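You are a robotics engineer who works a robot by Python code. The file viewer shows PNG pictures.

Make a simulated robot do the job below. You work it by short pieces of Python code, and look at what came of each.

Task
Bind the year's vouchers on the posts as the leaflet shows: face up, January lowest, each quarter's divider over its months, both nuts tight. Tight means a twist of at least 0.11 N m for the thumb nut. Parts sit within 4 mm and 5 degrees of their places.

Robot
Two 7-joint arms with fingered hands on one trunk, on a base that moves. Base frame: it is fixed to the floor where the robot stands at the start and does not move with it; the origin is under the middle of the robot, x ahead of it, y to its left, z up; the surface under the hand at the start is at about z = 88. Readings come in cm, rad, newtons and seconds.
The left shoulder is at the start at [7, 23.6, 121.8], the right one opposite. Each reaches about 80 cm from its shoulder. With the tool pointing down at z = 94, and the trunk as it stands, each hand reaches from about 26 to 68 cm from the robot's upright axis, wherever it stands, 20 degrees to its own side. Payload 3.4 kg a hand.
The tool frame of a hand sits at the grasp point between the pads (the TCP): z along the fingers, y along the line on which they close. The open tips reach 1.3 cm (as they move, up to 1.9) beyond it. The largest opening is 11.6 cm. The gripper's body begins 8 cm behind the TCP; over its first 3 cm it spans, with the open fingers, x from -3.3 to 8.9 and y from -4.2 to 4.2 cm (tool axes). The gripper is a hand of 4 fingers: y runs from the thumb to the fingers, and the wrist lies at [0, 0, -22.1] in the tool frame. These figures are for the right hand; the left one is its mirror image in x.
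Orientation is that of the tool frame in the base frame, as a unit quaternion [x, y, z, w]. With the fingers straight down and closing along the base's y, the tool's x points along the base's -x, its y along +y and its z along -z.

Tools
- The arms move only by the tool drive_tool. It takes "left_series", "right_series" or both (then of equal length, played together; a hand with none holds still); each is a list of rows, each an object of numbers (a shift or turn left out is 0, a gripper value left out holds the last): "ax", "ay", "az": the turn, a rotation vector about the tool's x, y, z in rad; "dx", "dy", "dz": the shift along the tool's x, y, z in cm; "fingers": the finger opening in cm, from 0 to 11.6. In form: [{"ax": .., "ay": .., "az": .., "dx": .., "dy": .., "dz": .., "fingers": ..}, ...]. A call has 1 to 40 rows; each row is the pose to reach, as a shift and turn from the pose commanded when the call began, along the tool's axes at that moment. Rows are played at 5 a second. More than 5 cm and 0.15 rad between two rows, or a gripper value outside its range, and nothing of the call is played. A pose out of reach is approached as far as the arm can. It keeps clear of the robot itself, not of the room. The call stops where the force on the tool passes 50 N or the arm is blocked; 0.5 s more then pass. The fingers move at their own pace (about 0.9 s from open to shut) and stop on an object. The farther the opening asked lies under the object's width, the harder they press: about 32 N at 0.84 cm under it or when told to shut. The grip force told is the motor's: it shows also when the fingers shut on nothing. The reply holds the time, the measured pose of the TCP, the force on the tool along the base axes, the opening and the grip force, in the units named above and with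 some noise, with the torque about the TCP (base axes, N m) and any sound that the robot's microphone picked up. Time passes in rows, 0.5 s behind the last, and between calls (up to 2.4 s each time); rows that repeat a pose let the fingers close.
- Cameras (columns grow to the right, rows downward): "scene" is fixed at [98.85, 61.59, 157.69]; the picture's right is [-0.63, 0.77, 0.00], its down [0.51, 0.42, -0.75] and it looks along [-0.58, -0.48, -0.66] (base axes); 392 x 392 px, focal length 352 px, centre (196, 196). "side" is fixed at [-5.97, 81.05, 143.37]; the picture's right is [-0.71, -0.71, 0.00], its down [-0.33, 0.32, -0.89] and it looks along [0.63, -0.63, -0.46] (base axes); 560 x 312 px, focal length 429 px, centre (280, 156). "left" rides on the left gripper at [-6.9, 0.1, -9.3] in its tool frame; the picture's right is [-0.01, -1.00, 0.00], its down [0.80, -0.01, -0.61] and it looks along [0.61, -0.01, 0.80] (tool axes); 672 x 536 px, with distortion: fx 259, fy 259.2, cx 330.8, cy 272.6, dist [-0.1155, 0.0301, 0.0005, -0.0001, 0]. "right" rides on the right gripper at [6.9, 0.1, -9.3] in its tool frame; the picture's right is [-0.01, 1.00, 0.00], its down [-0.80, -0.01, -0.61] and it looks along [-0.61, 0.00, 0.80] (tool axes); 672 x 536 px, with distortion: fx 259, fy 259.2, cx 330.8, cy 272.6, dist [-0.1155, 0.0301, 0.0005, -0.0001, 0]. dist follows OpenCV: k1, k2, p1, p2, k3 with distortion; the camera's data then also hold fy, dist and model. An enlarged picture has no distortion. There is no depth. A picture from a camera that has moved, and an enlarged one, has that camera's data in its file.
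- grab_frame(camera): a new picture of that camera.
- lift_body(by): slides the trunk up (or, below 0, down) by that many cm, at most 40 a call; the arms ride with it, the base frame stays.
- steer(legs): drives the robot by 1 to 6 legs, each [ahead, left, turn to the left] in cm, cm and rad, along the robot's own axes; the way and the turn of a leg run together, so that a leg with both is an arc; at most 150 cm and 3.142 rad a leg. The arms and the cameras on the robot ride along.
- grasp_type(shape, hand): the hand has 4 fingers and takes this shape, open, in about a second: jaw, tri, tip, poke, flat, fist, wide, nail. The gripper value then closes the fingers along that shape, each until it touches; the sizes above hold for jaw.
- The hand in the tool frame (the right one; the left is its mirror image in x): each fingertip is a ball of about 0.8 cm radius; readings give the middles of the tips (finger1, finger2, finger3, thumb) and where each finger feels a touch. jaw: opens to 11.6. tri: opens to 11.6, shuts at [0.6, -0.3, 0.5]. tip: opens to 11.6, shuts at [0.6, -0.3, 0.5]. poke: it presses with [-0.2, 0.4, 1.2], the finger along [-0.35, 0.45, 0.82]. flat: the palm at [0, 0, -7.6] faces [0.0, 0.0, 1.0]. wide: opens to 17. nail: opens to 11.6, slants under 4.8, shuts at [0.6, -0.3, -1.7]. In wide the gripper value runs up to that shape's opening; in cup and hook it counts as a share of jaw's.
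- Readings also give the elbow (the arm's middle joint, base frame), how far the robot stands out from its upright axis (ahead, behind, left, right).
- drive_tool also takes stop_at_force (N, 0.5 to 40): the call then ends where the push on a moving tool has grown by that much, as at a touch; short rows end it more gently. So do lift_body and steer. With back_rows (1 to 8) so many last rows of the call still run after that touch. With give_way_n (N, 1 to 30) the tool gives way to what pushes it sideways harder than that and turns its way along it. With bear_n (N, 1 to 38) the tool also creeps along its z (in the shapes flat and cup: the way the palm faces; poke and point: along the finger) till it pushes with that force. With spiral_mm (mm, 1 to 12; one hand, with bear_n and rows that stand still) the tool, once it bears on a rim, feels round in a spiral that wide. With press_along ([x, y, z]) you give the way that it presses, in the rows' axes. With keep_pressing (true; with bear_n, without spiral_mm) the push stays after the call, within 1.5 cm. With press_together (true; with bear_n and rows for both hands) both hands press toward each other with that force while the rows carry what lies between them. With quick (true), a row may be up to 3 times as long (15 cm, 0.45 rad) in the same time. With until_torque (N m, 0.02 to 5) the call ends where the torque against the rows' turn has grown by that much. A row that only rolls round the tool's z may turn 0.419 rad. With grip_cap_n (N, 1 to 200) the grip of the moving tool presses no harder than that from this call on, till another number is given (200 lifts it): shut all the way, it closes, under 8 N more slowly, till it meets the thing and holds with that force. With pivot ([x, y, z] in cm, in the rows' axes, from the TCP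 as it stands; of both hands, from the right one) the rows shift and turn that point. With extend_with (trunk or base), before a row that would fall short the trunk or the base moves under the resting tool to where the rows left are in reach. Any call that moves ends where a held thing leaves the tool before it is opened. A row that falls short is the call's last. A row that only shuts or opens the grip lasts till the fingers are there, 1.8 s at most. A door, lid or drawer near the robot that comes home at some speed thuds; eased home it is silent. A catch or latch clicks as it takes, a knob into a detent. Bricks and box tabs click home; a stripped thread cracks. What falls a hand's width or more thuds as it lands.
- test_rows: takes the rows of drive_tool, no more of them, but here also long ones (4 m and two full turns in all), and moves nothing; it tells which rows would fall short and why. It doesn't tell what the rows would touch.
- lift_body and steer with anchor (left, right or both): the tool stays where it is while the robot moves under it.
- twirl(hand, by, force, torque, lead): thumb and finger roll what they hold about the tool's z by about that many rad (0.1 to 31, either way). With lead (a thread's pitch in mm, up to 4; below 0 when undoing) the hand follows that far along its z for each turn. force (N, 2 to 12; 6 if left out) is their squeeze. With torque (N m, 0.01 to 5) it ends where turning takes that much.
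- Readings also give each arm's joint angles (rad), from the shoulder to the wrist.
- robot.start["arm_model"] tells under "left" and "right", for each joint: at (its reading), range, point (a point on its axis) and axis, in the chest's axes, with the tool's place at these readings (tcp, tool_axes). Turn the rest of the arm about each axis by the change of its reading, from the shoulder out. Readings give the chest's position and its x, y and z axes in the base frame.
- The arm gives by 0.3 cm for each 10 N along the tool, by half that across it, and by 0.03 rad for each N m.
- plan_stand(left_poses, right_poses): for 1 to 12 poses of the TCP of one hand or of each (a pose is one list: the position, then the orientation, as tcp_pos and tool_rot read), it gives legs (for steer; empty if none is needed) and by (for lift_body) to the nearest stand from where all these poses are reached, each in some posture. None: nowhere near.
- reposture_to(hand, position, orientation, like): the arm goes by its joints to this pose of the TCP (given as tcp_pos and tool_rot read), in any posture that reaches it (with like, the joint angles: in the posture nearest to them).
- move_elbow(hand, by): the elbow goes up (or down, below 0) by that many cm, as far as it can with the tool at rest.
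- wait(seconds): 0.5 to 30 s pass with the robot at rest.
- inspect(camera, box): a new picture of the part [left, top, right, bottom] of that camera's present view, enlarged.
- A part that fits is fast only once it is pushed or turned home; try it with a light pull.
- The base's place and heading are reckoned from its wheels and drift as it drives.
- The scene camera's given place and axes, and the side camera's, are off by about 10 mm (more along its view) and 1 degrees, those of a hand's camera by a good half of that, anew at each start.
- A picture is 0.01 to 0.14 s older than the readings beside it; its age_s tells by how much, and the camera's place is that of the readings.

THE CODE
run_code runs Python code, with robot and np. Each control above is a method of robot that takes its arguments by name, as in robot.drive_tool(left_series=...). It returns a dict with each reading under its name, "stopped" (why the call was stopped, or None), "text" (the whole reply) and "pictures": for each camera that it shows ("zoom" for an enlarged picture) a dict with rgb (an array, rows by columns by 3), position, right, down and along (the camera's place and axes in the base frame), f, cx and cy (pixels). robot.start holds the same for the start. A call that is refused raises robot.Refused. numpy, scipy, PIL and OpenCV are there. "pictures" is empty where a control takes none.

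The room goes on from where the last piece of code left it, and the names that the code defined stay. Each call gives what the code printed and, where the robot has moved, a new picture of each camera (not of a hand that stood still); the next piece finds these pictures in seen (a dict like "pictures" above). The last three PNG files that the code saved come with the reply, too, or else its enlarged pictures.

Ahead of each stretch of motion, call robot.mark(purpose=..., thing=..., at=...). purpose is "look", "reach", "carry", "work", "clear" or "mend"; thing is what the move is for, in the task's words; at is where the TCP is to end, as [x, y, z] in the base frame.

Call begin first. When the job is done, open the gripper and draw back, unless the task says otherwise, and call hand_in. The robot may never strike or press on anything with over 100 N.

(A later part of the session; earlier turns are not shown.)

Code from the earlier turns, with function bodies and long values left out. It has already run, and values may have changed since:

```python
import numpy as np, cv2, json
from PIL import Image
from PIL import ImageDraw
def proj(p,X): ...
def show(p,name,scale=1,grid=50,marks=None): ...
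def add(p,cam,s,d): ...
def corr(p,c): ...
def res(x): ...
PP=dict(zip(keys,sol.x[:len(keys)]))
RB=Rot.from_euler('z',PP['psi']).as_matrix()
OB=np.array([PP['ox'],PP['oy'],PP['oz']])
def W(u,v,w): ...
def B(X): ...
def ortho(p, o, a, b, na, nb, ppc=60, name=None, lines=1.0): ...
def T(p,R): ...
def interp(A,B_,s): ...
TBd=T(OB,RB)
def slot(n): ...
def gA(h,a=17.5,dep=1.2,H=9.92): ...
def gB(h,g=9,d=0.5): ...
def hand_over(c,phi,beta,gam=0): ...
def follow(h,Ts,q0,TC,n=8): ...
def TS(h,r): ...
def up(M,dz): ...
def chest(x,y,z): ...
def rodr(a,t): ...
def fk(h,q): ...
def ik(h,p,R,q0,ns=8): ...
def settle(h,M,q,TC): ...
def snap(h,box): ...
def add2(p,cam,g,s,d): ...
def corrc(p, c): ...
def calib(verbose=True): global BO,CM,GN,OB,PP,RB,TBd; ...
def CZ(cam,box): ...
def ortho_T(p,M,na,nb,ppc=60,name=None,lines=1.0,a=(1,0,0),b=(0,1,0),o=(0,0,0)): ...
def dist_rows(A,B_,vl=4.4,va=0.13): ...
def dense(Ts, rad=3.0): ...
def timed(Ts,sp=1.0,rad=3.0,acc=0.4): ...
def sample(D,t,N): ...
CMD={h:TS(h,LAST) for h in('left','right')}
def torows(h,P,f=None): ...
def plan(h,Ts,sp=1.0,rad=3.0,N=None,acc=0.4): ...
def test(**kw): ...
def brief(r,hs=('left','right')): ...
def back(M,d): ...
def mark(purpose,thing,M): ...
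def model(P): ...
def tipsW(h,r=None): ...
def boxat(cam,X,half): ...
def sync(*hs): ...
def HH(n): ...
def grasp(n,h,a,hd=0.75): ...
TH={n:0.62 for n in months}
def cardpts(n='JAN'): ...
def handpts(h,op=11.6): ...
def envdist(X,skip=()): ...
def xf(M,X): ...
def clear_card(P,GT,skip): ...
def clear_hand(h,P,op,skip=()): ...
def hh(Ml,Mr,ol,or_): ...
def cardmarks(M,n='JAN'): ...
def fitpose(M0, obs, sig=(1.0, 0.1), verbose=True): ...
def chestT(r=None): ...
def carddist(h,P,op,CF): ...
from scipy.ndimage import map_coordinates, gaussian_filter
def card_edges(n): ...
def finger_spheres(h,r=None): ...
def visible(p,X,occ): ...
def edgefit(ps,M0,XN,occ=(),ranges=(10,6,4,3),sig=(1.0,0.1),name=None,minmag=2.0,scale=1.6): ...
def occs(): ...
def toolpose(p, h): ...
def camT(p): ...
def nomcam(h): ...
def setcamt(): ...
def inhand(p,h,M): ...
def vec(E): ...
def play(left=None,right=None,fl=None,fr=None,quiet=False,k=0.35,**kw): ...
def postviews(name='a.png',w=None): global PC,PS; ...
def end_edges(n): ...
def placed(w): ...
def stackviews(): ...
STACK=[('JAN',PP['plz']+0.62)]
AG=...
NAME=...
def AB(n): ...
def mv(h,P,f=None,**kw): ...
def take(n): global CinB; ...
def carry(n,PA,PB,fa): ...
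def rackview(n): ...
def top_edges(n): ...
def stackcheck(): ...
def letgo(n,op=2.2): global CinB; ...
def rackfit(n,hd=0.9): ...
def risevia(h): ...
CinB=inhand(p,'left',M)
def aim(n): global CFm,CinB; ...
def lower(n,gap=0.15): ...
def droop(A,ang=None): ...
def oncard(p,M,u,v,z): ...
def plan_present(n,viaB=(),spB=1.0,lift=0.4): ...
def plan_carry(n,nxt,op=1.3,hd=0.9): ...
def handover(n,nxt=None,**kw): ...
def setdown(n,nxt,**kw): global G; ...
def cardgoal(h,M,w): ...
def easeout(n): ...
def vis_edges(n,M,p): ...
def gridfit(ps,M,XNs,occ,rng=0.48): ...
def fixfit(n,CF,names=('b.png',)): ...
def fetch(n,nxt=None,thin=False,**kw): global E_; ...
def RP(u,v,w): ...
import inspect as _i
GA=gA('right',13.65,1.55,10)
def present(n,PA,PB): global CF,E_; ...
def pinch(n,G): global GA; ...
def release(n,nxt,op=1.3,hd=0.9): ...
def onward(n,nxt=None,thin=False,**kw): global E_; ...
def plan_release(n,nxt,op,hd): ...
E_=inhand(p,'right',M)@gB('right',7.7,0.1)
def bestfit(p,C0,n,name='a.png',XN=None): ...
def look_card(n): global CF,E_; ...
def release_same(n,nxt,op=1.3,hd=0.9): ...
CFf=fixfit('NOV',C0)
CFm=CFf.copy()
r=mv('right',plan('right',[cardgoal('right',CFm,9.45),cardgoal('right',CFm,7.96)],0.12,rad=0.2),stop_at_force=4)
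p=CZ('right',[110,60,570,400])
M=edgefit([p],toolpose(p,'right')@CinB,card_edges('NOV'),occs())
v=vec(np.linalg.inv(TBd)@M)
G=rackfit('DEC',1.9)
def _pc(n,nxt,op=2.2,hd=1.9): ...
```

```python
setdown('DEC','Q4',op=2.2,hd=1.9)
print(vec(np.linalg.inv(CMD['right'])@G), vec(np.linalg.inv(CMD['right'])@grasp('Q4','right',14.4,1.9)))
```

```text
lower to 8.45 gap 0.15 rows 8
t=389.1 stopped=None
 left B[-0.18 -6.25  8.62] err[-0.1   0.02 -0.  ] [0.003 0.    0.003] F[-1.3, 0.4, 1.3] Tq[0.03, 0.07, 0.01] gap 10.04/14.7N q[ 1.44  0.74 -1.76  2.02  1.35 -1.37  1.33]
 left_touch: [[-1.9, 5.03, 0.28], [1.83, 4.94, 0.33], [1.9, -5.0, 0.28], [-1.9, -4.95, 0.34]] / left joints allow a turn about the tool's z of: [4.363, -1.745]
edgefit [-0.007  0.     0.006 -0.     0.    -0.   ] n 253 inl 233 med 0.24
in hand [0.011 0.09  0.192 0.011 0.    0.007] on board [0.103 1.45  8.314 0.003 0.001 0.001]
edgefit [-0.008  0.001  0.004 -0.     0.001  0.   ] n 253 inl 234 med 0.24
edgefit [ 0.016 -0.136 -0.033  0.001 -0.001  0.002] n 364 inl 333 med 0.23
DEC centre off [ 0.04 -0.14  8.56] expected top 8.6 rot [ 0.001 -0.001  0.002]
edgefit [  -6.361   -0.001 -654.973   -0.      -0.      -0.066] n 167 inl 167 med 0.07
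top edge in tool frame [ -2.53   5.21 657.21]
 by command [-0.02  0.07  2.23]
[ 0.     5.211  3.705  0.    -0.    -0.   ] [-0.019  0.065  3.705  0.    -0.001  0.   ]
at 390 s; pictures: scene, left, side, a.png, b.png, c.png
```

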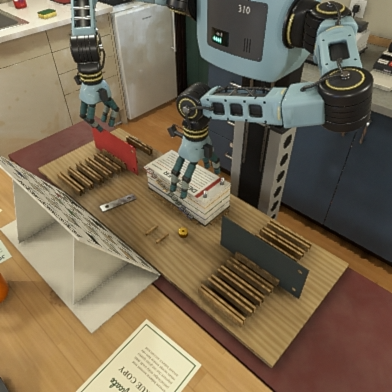

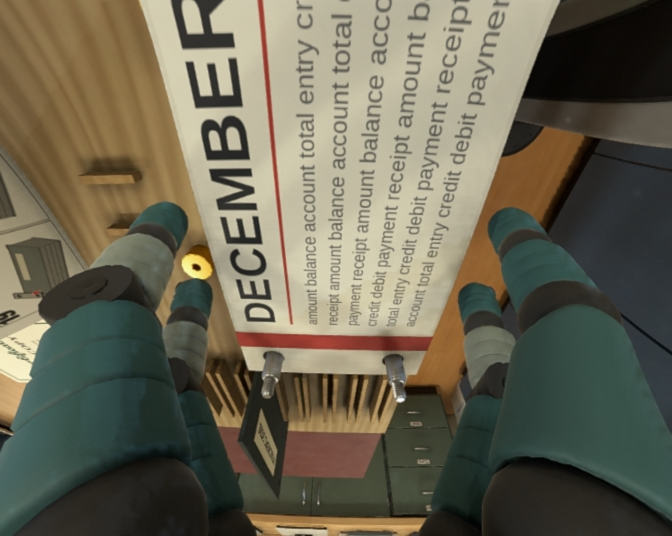

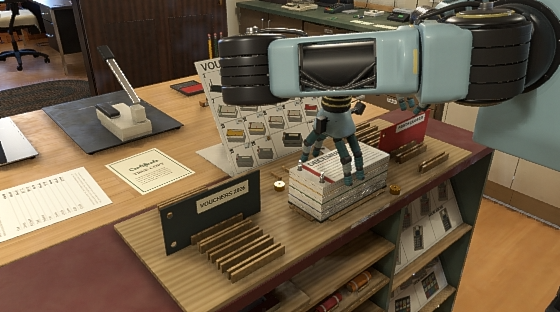

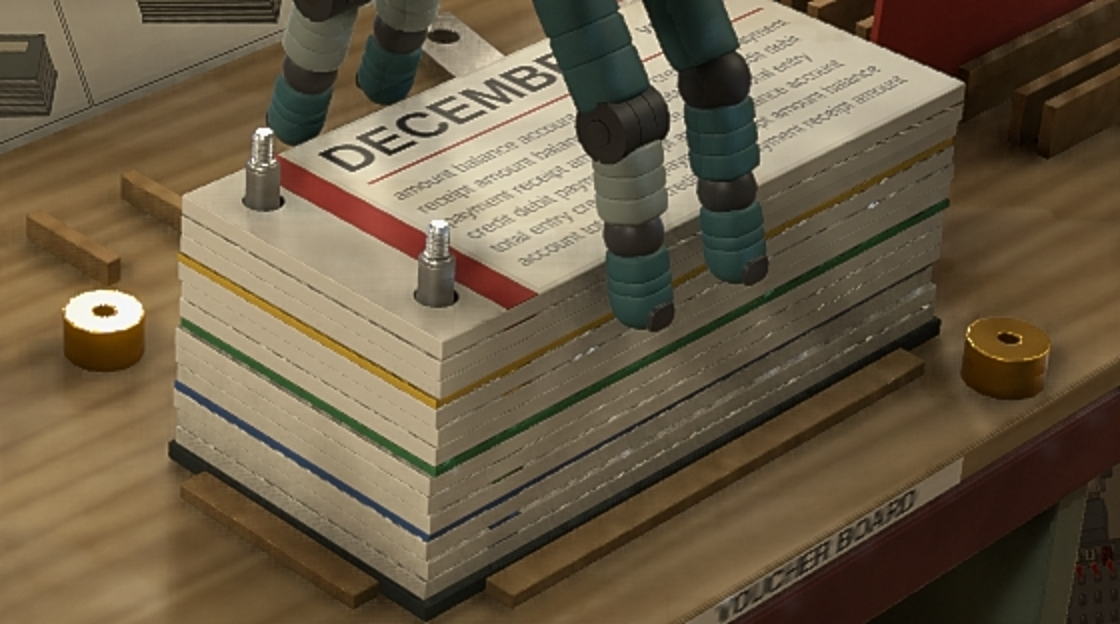

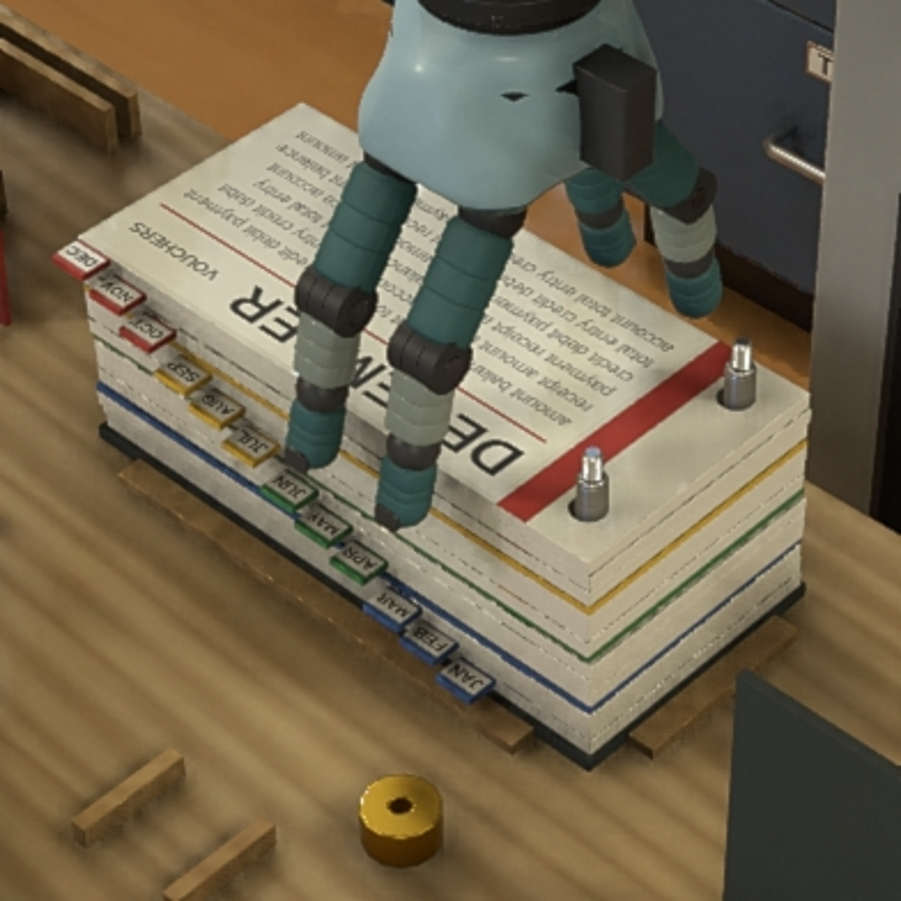

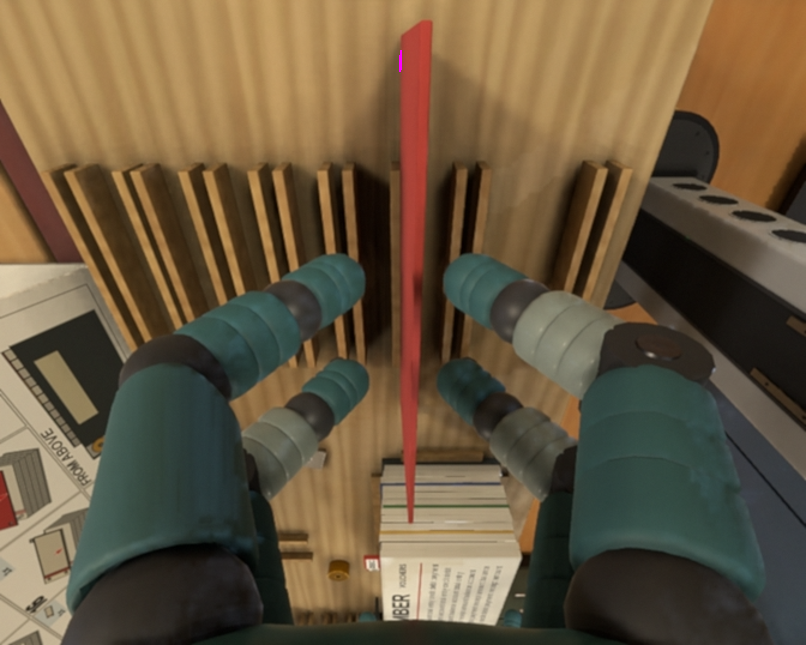

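```python
G=CMD['right']@T([0,0.15,3.75],np.eye(3));mark('reach',NAME['Q4'],G)
pinch('Q4',G);easeout('Q4')
```

```text
t=394.0 stopped=None
 right B[  3.26 -41.92   8.34] err[-0.04  0.02 -0.09] [-0.002  0.001  0.002] F[0.8, 1.1, -0.3] Tq[-0.01, 0.01, 0.13] gap 0.00/32.0N q[ 1.8   0.96 -2.16  1.96 -1.61  1.15  0.96]
 right_touch: [[1.87, 0.31, 0.33], [-1.94, 0.34, 0.4], [-1.89, -0.01, 0.33], [1.83, -0.03, 0.34]] / right joints allow a turn about the tool's z of: [1.92, -3.84]
grip in card [  3.41  -14.415   0.117]
t=395.6 stopped=None
 right B[  3.18 -41.88  11.04] err[-0.11  0.06 -0.16] [-0.001  0.    -0.007] F[0.8, 0.9, -0.8] Tq[-0.03, -0.01, 0.02] gap 0.00/32.6N q[ 1.85  0.99 -2.13  1.99 -1.56  1.22  0.96]
 right_touch: [[1.9, 0.29, 0.26], [-1.92, 0.33, 0.37], [-1.86, 0.07, 0.25], [1.81, 0.02, 0.41]] / right joints allow a turn about the tool's z of: [1.92, -3.84]
at 396 s; pictures: scene, right, side, c.png
```

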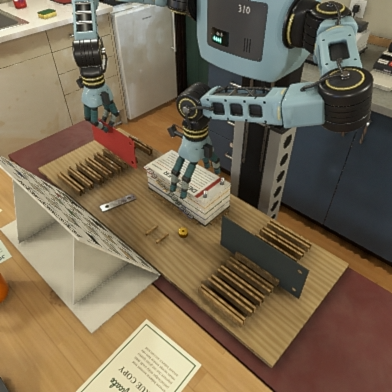

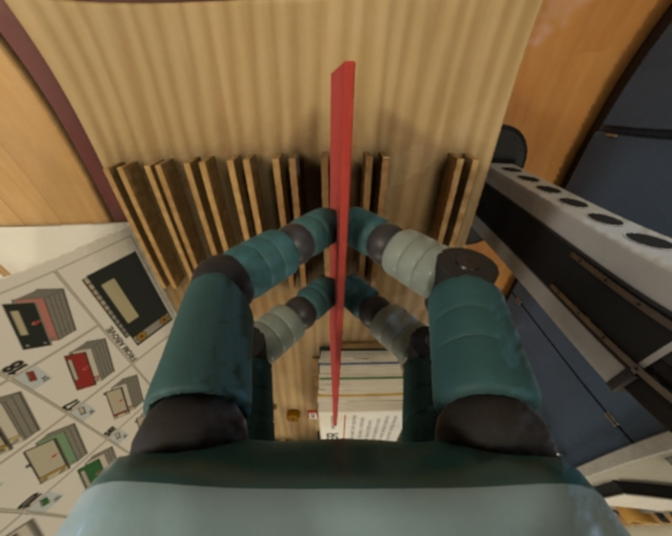

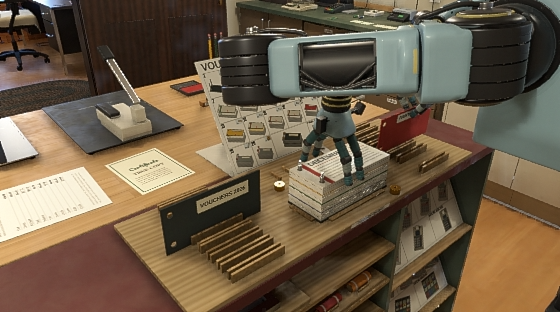

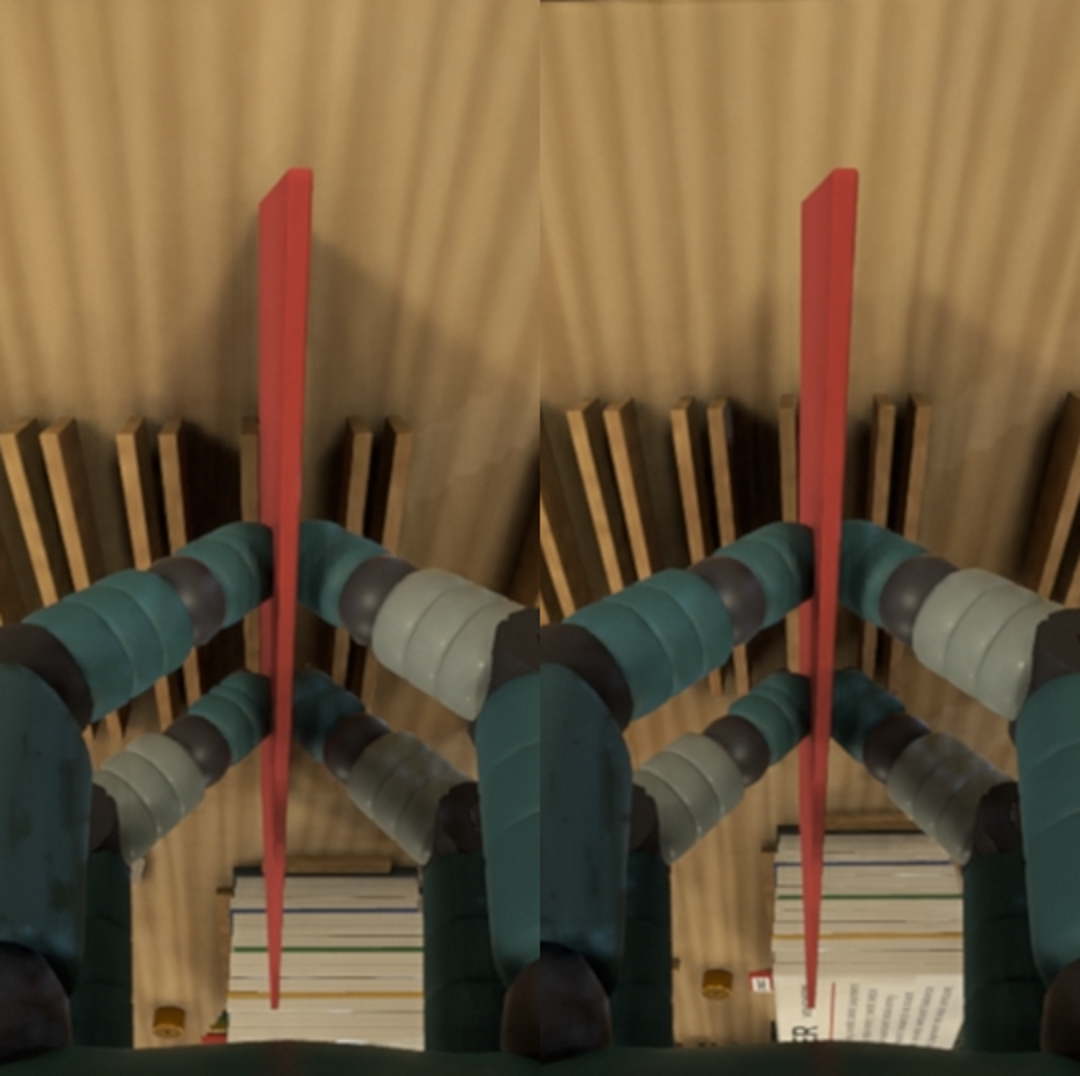

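```python
PA,PB=plan_present('Q4',risevia('left'));print('card low',[round((xf(M@np.linalg.inv(GA),cardpts())[:,2].min()-OB[2]),1) for M in PA]);present('Q4',PA,PB)
```

```text
16 card/env, B/env, B/card, hands [16.6  3.5  1.3  1.1] every row is in reach
card low [np.float64(3.4), np.float64(5.4), np.float64(8.7), np.float64(12.4), np.float64(13.9), np.float64(14.0), np.float64(14.0), np.float64(14.1), np.float64(14.4), np.float64(14.8), np.float64(15.3), np.float64(15.8), np.float64(16.2), np.float64(16.4), np.float64(16.4), np.float64(16.4)]
t=399.4 stopped=None
 left B[  4.19 -22.74  21.57] err[-0.05  0.2  -0.11] [-0.004  0.002  0.   ] F[-1.4, 0.0, 0.4] Tq[0.0, 0.0, 0.0] gap 11.56/0.2N q[ 1.53  0.57 -1.67  2.23  0.74 -1.09  1.18]
 right B[  3.19 -30.79  22.55] err[ 0.09 -0.03  0.17] [ 0.003 -0.002 -0.001] F[-0.3, -0.2, -0.1] Tq[-0.02, 0.0, 0.0] gap 0.00/31.7N q[ 1.74  0.7  -1.91  1.41 -0.63  1.57  1.29]
 right_touch: [[1.92, 0.37, 0.31], [-1.8, 0.14, 0.38], [-1.95, -0.1, 0.31], [1.87, -0.03, 0.39]] / left joints allow a turn about the tool's z of: [6.109, -2.967] / right joints allow a turn about the tool's z of: [1.92, -4.538]
193 [166, 165, 165, 165, 165, 165, 132, 132, 131, 131, 131, 121, 118, 114, 113, 113, 100, 98, 96, 95, 93, 85, 83, 79, 63, 58, 48]
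edgefit [-0.001 -0.001  0.     0.    -0.     0.   ] n 182 inl 166 med 0.21
move in [ 0.01   0.087  2.16  -0.025 -0.016  0.001]
at 399 s; pictures: scene, right, left, side, a.png
```

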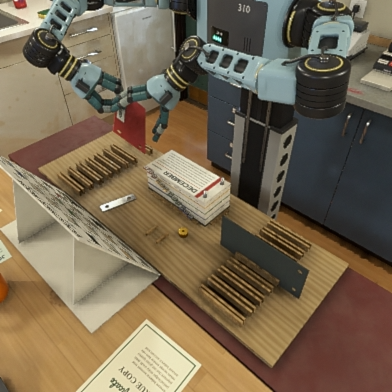

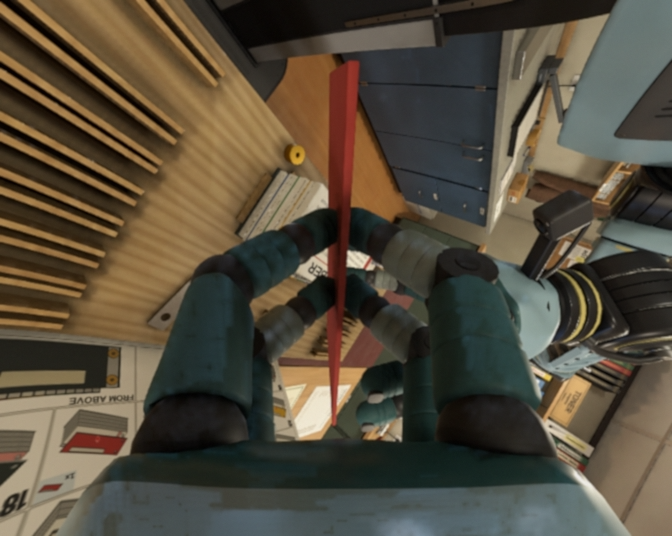

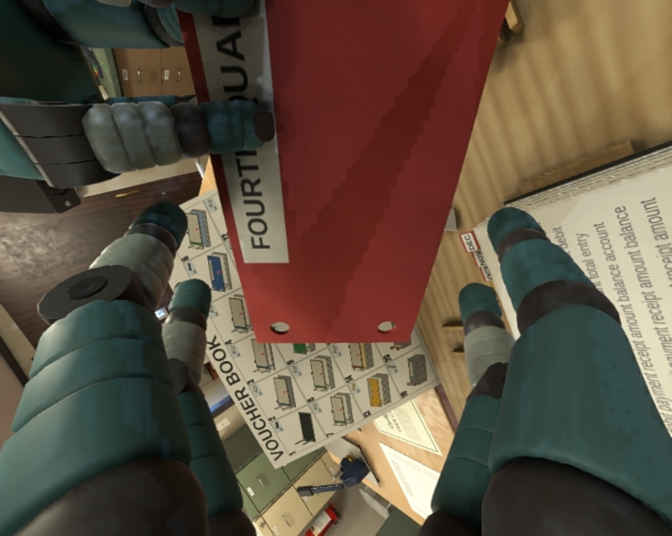

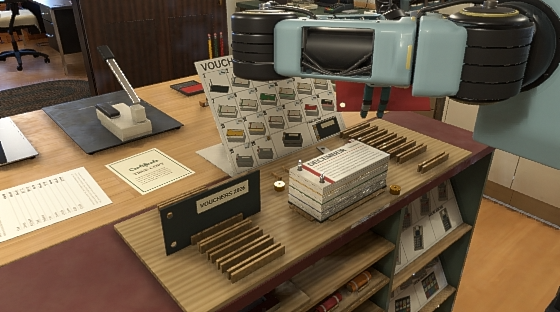

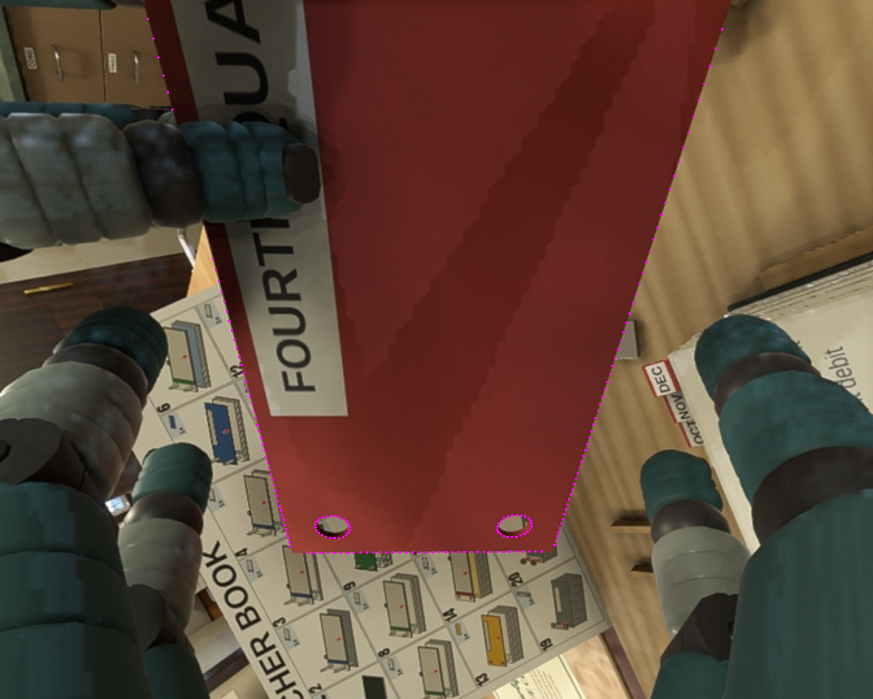

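```python
E_=E_@T([0,0,0.05],np.eye(3));handover('Q4')
```

```text
t=401.5 stopped=None
 left B[  5.6  -24.05  20.24] err[ 0.11 -0.13  0.07] [ 0.002 -0.005 -0.007] F[-0.2, 1.3, -0.1] Tq[-0.04, -0.01, -0.01] gap 10.17/13.8N q[ 1.49  0.55 -1.69  2.17  0.67 -1.03  1.17]
 left_touch: [[-1.86, 4.96, 0.32], [1.87, 4.9, 0.26], [1.86, -5.12, 0.14], [-1.9, -5.1, 0.28]] / right_touch: [[1.86, 0.3, 0.36], [-1.76, 0.29, 0.41], [-1.9, -0.06, 0.33], [1.79, -0.05, 0.37]] / left joints allow a turn about the tool's z of: [5.934, -2.967]
[[-1.86, 4.96, 0.32], [1.87, 4.9, 0.26], [1.86, -5.12, 0.14], [-1.9, -5.1, 0.28]]
edgefit [ 0.003  0.11  -0.018 -0.003  0.006  0.001] n 178 inl 161 med 0.21
in hand [ 0.11   0.013  0.093  0.006 -0.003 -0.001]
None 2.21 [[-1.85, 4.84, 0.24], [1.87, 4.94, 0.35], [1.88, -5.1, 0.15], [-1.85, -5.12, 0.14]] [-1.4, 1.0, 0.4]
edgefit [ 0.007 -0.011  0.03   0.005  0.001 -0.001] n 177 inl 158 med 0.21
in hand after letting go [ 0.099  0.016  0.1    0.007  0.001 -0.001]
15 card/env 1.7 card low 12.0 B/env 3.8 A/env 30.2 A/card [ 0.4  0.6  2.5  3.5  3.9  4.6  5.2  6.2  7.3  8.6 10.5 12.8 14.8 16.4 17.1] hands 1.1
t=406.4 stopped=None
 left B[ 0.03 -6.41 12.14] err[ 0.05 -0.11  0.06] [ 0.002  0.002 -0.003] F[-1.6, 0.0, 0.7] Tq[0.02, 0.01, 0.02] gap 10.17/14.0N q[ 1.5   0.75 -1.7   2.06  1.44 -1.44  1.32]
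 right B[  6.26 -33.49  26.71] err[-0.18  0.08  0.07] [0.001 0.    0.   ] F[0.3, 0.3, -0.8] Tq[-0.05, 0.02, -0.01] gap 2.18/0.1N q[ 1.78  0.65 -1.87  1.21 -0.6   1.75  1.24]
 left_touch: [[-1.9, 4.9, 0.44], [1.88, 4.9, 0.26], [1.87, -5.0, 0.21], [-1.84, -5.03, 0.26]] / left joints allow a turn about the tool's z of: [4.189, -1.745] / right joints allow a turn about the tool's z of: [2.094, -4.363]
edgefit [ 0.018  0.007  0.048  0.007 -0.001 -0.001] n 190 inl 171 med 0.24
in hand [0.107 0.023 0.105 0.006 0.008 0.001]
by hand camera [ 0.086  1.479 11.965  0.008  0.003 -0.004] by command [ 0.043  1.469 12.05   0.008 -0.    -0.002]
gridfit [ 0.045 -0.075  0.075] score 1.455 single best [np.float64(0.76), np.float64(0.699)] median 0.677
holes in board frame [[-3.195, -0.091, 12.076], [3.405, -0.111, 12.066]] rot [ 0.008  0.001 -0.003]
at 406 s; pictures: scene, right, left, side, a.png, b.png
```

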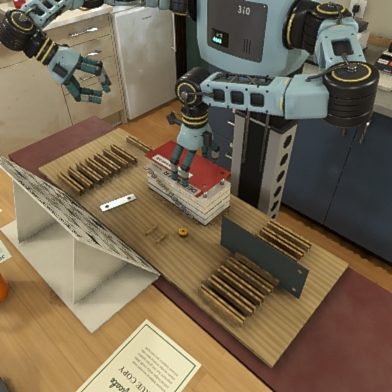

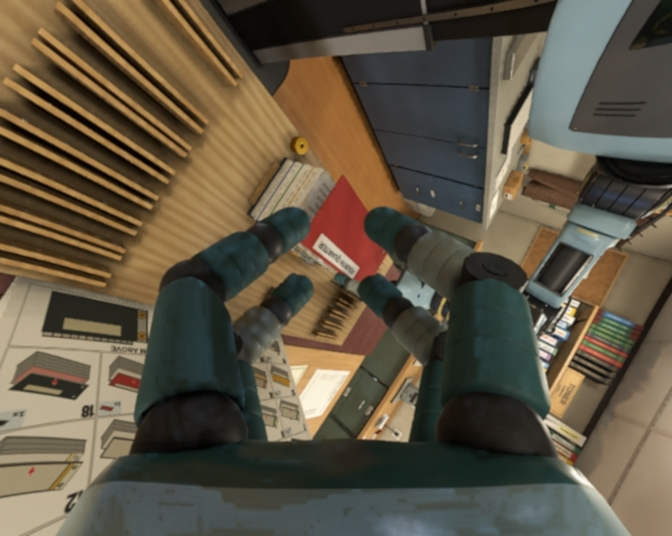

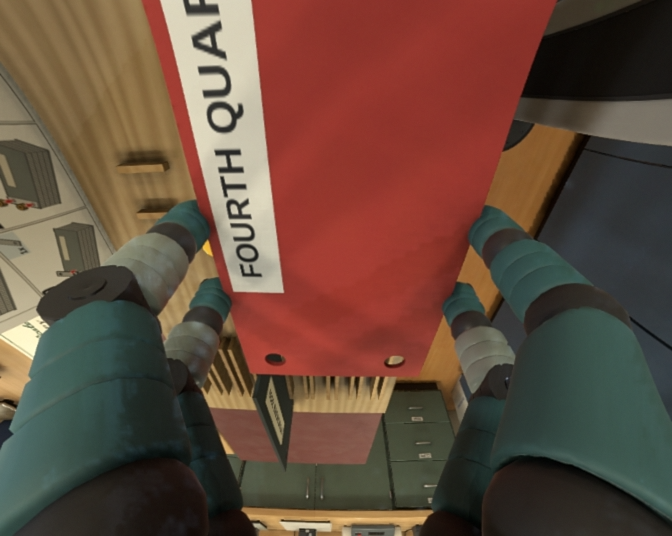

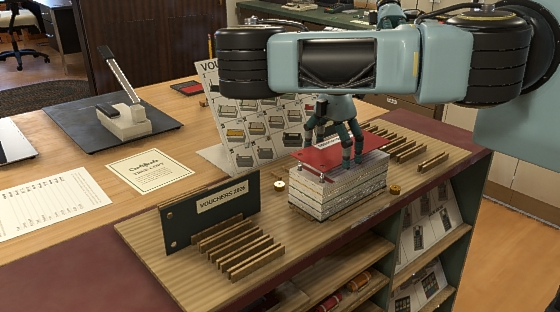

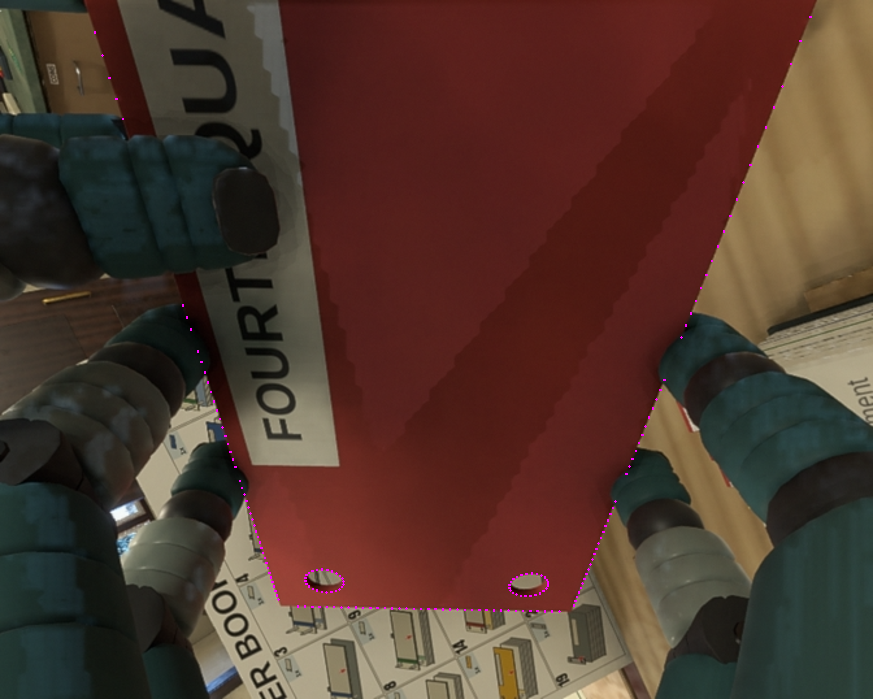

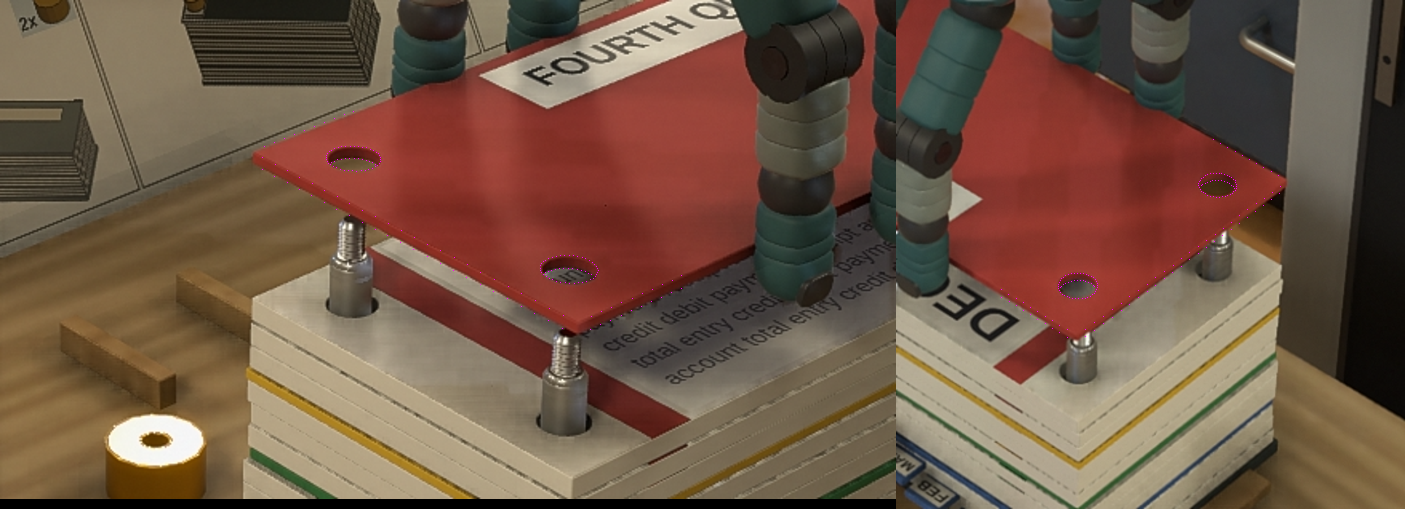

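```python
STACK[-1]=('DEC',8.57)
n='Q4';r=lower(n);assert not r['stopped']
p=CZ('left',[110,60,570,400]);M=edgefit([p],toolpose(p,'left')@CinB,card_edges(n),occs());v=vec(np.linalg.inv(TBd)@M);assert np.abs(v[3:]).max()<0.04
release(n,'COV',op=2.2,hd=1.9);stackcheck()
p=CZ('left',[230,30,440,450]);show(p,'c.png',1.3,50,cardmarks(slot('COV'),'COV'))
```

```text
lower to 9.11 gap 0.39 rows 6
t=408.0 stopped=None
 left B[-0.04 -6.21  9.27] err[0.06 0.08 0.08] [ 0.002 -0.002 -0.004] F[-0.2, 0.2, -0.2] Tq[0.0, -0.03, -0.01] gap 10.17/13.7N q[ 1.44  0.76 -1.73  2.05  1.36 -1.39  1.32]
 left_touch: [[-1.91, 5.06, 0.37], [1.86, 4.95, 0.25], [1.86, -4.99, 0.27], [-1.86, -4.94, 0.23]] / left joints allow a turn about the tool's z of: [4.189, -1.745]
edgefit [ 0.052 -0.01  -0.003  0.    -0.002  0.   ] n 186 inl 163 med 0.23
in hand [0.096 0.078 0.11  0.004 0.009 0.   ] on board [ 0.031  1.595  9.092  0.002 -0.007 -0.003]
edgefit [ 0.054 -0.011 -0.003  0.    -0.002  0.   ] n 187 inl 162 med 0.23
24 4 every row is in reach B/env [3.8 4.1 2.  1.8 3.2 3.  3.2 3.2 2.  1.3 1.3 1.3 1.3 1.3 1.3 1.3 1.3 1.3 1.3 1.3 1.3 1.3 1.3 1.3] A/env 12.1 hands [17.4 16.7 18.9 22.3 25.4 28.1 30.3 31.2 31.4 30.6 28.5 26.3 24.2 22.1 20.1 18.3 16.7 15.3 14.2 13.4 13.  12.6 12.3 12.3]
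t=415.6 stopped=None
 left B[ 6.53 16.24 12.23] err[-0.16 -0.   -0.22] [-0.004 -0.002  0.003] F[-0.9, -0.1, -0.5] Tq[0.0, 0.02, 0.03] gap 2.14/0.0N q[ 1.51  1.22 -1.68  1.78  1.52 -1.4   0.58]
 right B[-5.77 -3.12 26.43] err[ 0.13  0.14 -0.09] [ 0.002 -0.003 -0.006] F[0.2, 0.5, -0.5] Tq[0.01, 0.0, 0.03] gap 11.50/0.1N q[ 2.07  0.2  -1.85  2.24 -2.18  0.81  1.45]
 left joints allow a turn about the tool's z of: [3.491, -2.443] / right joints allow a turn about the tool's z of: [2.618, -5.585]
edgefit [ 0.131  0.126 -0.191 -0.009  0.002 -0.011] n 268 inl 212 med 0.33
Q4 centre off [0.01 0.13 8.78] expected top 8.87 rot [-0.009  0.002 -0.011]
at 416 s; pictures: scene, right, left, side, a.png, b.png, c.png
```

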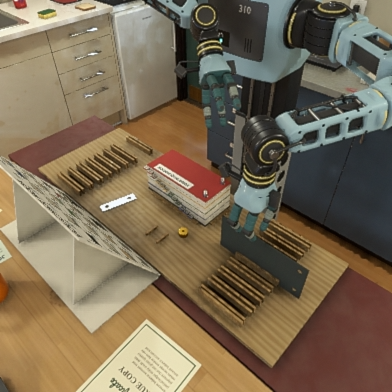

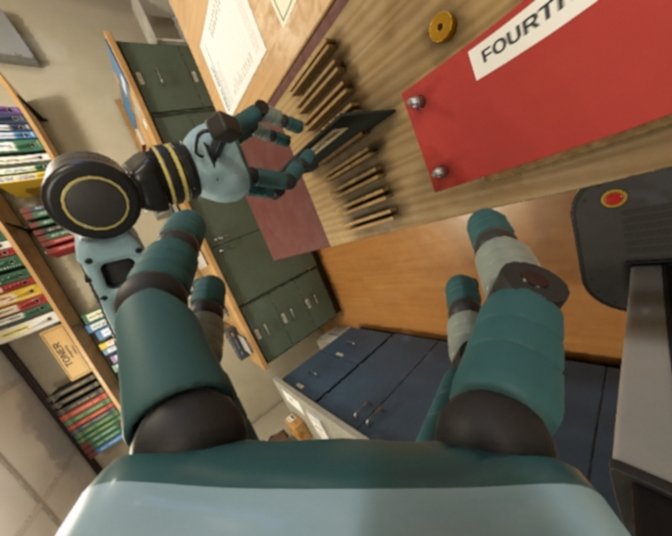

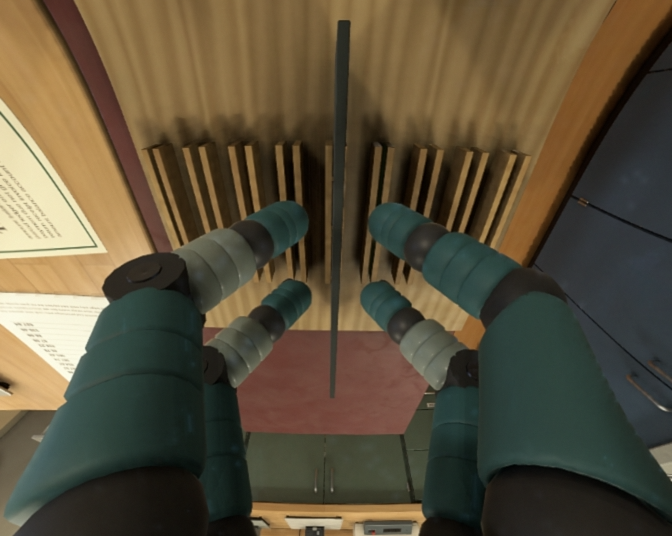

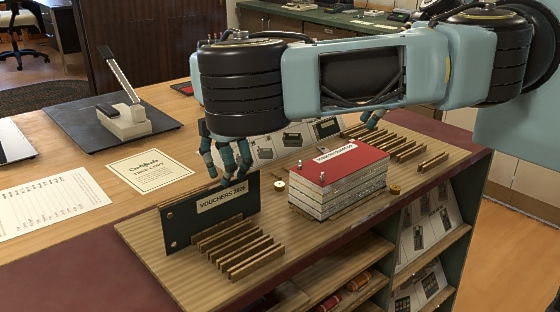

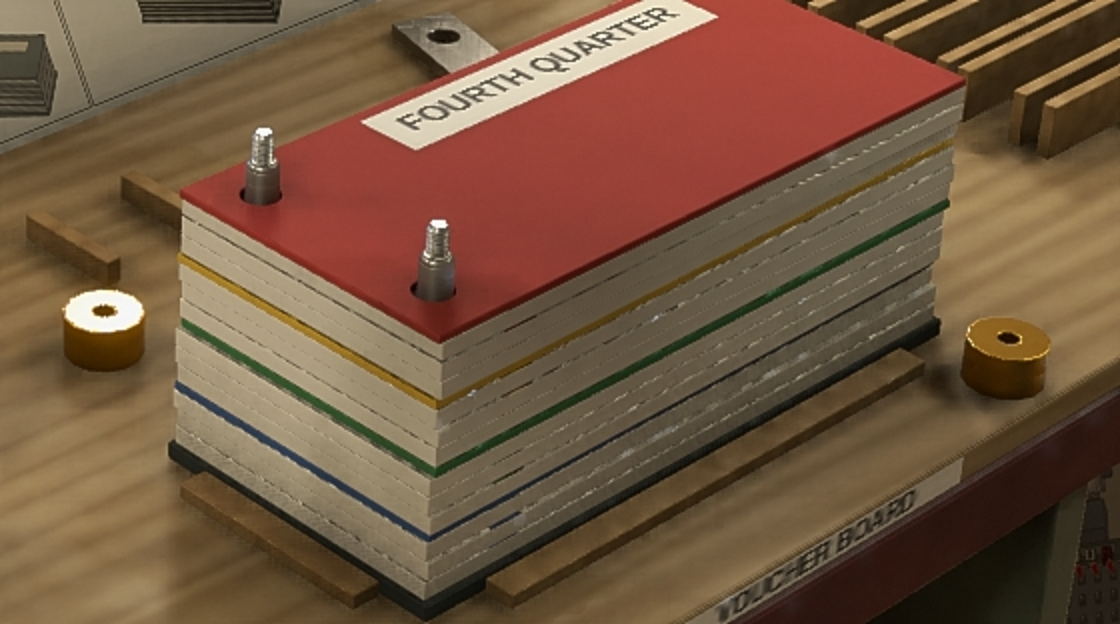

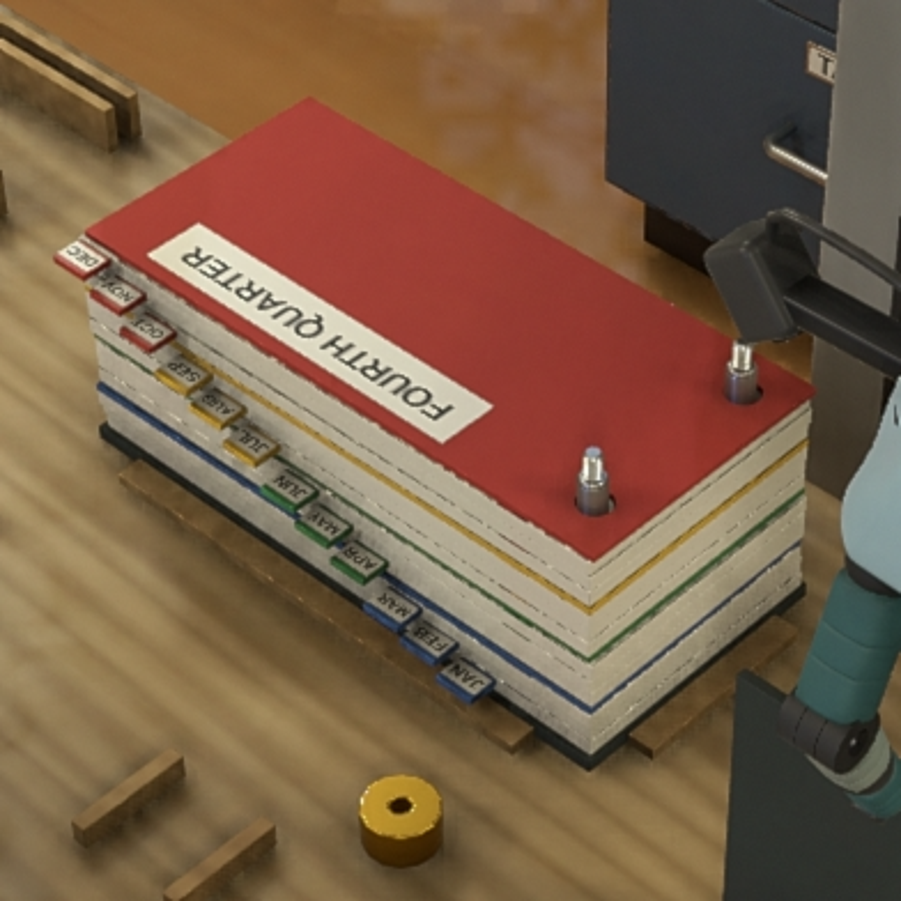

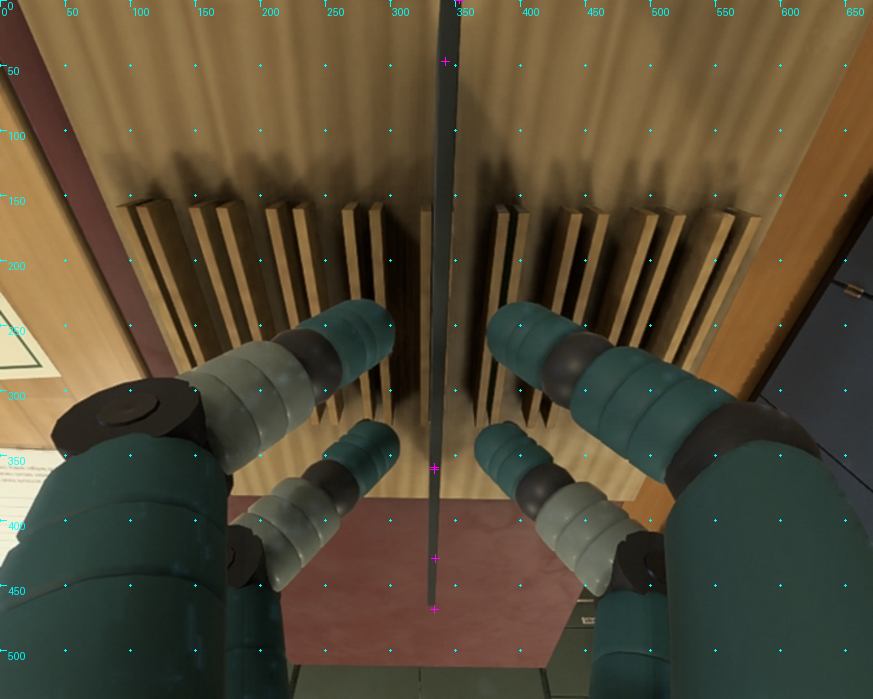

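```python
TH['COV']=0.4
G=rackfit('COV',1.9);print(vec(np.linalg.inv(CMD['left'])@G))
Fc=slot('COV')
ims=[]
for cam,sg in(('side',1),('scene',-1)):
    p=CZ(cam,boxat(cam,xf(Fc,np.array([[0,-3,0]]))[0],(45,45) if cam=='side' else (36,36)))
    xs=np.arange(6,-6,-0.02);ys=np.arange(1.5,-6.5,-0.02);Y,X=np.meshgrid(ys,xs)
    uv=proj(p,xf(Fc,np.c_[X.ravel(),Y.ravel(),np.full(X.size,sg*0.2)]))
    im=np.stack([map_coordinates(p['rgb'][...,c].astype(float),[uv[:,1]-.5,uv[:,0]-.5],order=1).reshape(X.shape) for c in range(3)],-1)
    im=Image.fromarray((255*(im/255)**0.6).astype(np.uint8));d=ImageDraw.Draw(im)
    px=lambda x,y:((1.5-y)*50,(6-x)*50)
    d.rectangle([px(5.2,0),px(-5.2,-6.5)],outline=(255,0,255))
    for c in(-3.3,3.3): a=px(c+.6,-1.7+.6);b=px(c-.6,-1.7-.6);d.ellipse([a,b],outline=(255,0,255))
    ims.append(np.array(im))
Image.fromarray(np.hstack(ims)).save('a.png')
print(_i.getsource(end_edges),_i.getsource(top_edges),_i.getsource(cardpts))
```

```text
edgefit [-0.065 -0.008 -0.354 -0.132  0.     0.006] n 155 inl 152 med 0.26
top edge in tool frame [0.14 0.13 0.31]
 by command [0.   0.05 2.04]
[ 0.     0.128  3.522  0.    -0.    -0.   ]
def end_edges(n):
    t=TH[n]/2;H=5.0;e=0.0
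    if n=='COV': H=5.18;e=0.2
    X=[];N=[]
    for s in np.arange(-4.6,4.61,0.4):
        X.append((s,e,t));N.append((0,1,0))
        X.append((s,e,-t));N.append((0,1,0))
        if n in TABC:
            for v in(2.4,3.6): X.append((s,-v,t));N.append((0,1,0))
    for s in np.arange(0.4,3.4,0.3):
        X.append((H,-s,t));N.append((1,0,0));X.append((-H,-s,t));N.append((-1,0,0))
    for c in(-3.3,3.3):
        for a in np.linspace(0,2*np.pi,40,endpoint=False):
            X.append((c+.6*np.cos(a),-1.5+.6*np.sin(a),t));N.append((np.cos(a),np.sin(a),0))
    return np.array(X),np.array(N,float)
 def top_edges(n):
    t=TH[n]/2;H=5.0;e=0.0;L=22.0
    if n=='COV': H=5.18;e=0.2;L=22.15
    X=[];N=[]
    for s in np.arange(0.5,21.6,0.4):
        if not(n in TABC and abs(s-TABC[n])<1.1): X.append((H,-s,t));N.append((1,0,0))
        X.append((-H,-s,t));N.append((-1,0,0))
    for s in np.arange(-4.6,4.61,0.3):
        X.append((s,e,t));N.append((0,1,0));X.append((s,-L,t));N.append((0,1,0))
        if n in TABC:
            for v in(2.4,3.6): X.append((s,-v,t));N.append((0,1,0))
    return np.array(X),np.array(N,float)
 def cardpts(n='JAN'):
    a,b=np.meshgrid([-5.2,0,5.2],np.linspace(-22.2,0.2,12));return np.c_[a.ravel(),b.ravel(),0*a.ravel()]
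at 416 s; pictures: c.png, a.png
```

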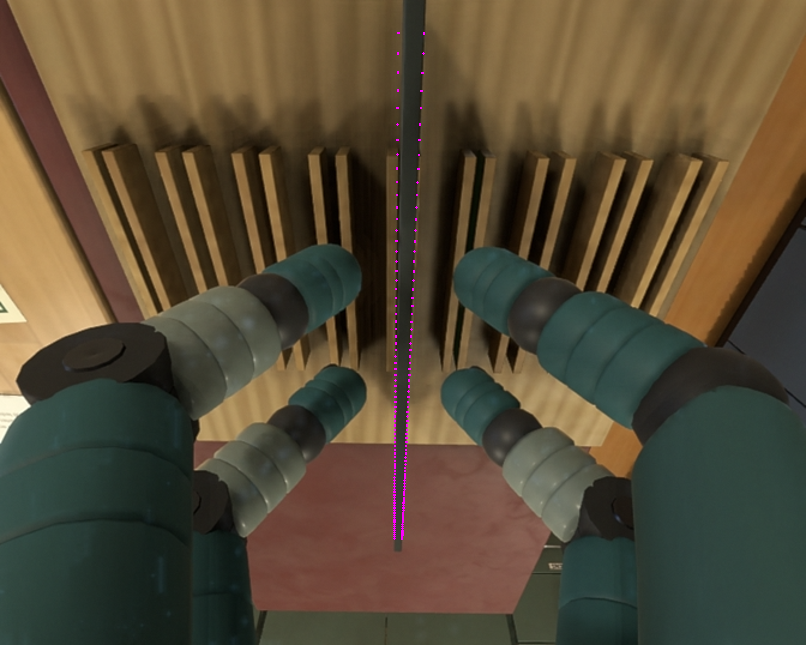

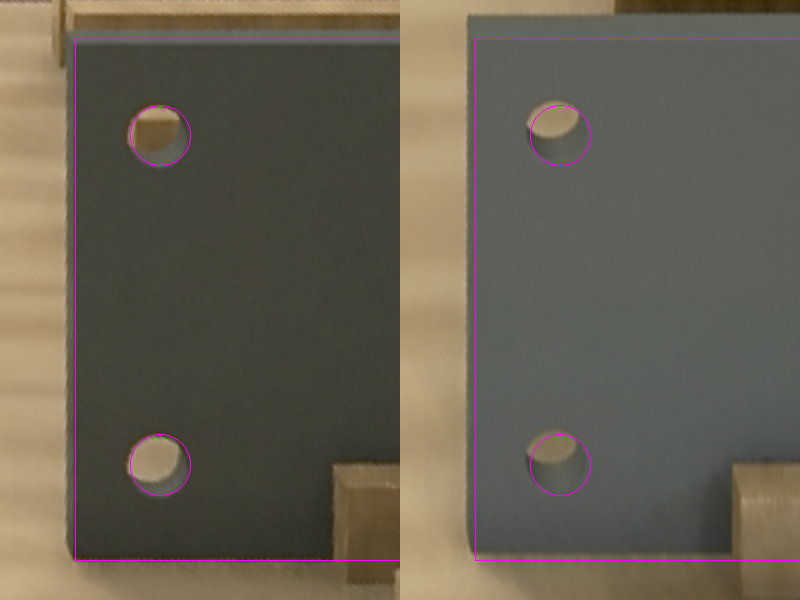

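```python
G=CMD['left']@T([0,0.04,3.55],np.eye(3));PP['cHc']=10.38
pinch('COV',G)
GA=T([0,0.2,0],np.eye(3))@GA;AG['COV']=(14.2,7.5)
PA,PB=plan_present('COV',risevia('right'));present('COV',PA,PB)
```

```text
t=419.2 stopped=None
 left B[ 6.73 16.07  8.74] err[ 0.04 -0.11 -0.06] [-0.005  0.001 -0.   ] F[0.9, 0.2, 0.4] Tq[0.01, 0.0, -0.02] gap 0.07/32.1N q[ 1.44  1.18 -1.7   1.74  1.48 -1.32  0.58]
 left_touch: [[-1.88, 0.31, 0.43], [1.92, 0.26, 0.45], [1.94, -0.11, 0.39], [-1.94, -0.14, 0.42]] / left joints allow a turn about the tool's z of: [3.491, -2.443]
grip in card [  3.588 -14.497  -0.021]
18 card/env, B/env, B/card, hands [4.4 6.8 1.5 1.1] every row is in reach
t=423.4 stopped=None
 left B[ 4.1   0.36 23.47] err[-0.08  0.14 -0.16] [ 0.001 -0.003  0.001] F[-0.5, 0.3, -0.3] Tq[0.01, 0.0, 0.01] gap 0.06/32.4N q[ 1.54  0.99 -1.54  1.56  2.3  -1.57  1.57]
 right B[-3.83  0.19 22.55] err[ 0.03 -0.1  -0.24] [ 0.     0.001 -0.004] F[-0.3, -0.7, -0.2] Tq[0.0, -0.04, -0.03] gap 11.50/0.1N q[ 1.98  0.05 -1.9   2.06 -2.24  0.77  1.45]
 left_touch: [[-1.82, 0.38, 0.42], [1.98, 0.39, 0.38], [2.0, -0.17, 0.37], [-1.94, -0.05, 0.27]] / left joints allow a turn about the tool's z of: [4.712, -1.571] / right joints allow a turn about the tool's z of: [2.618, -1.92]
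196 [166, 166, 166, 166, 166, 166, 165, 165, 165, 165, 164, 164, 164, 164, 163, 163, 108, 108, 99, 98, 55, 55, 53, 48, 46, 42, 29]
edgefit [ 0.001 -0.001  0.001  0.     0.     0.   ] n 177 inl 166 med 0.01
move in [-0.238  0.072  2.236 -0.029 -0.003 -0.007]
at 423 s; pictures: scene, right, left, side, a.png
```

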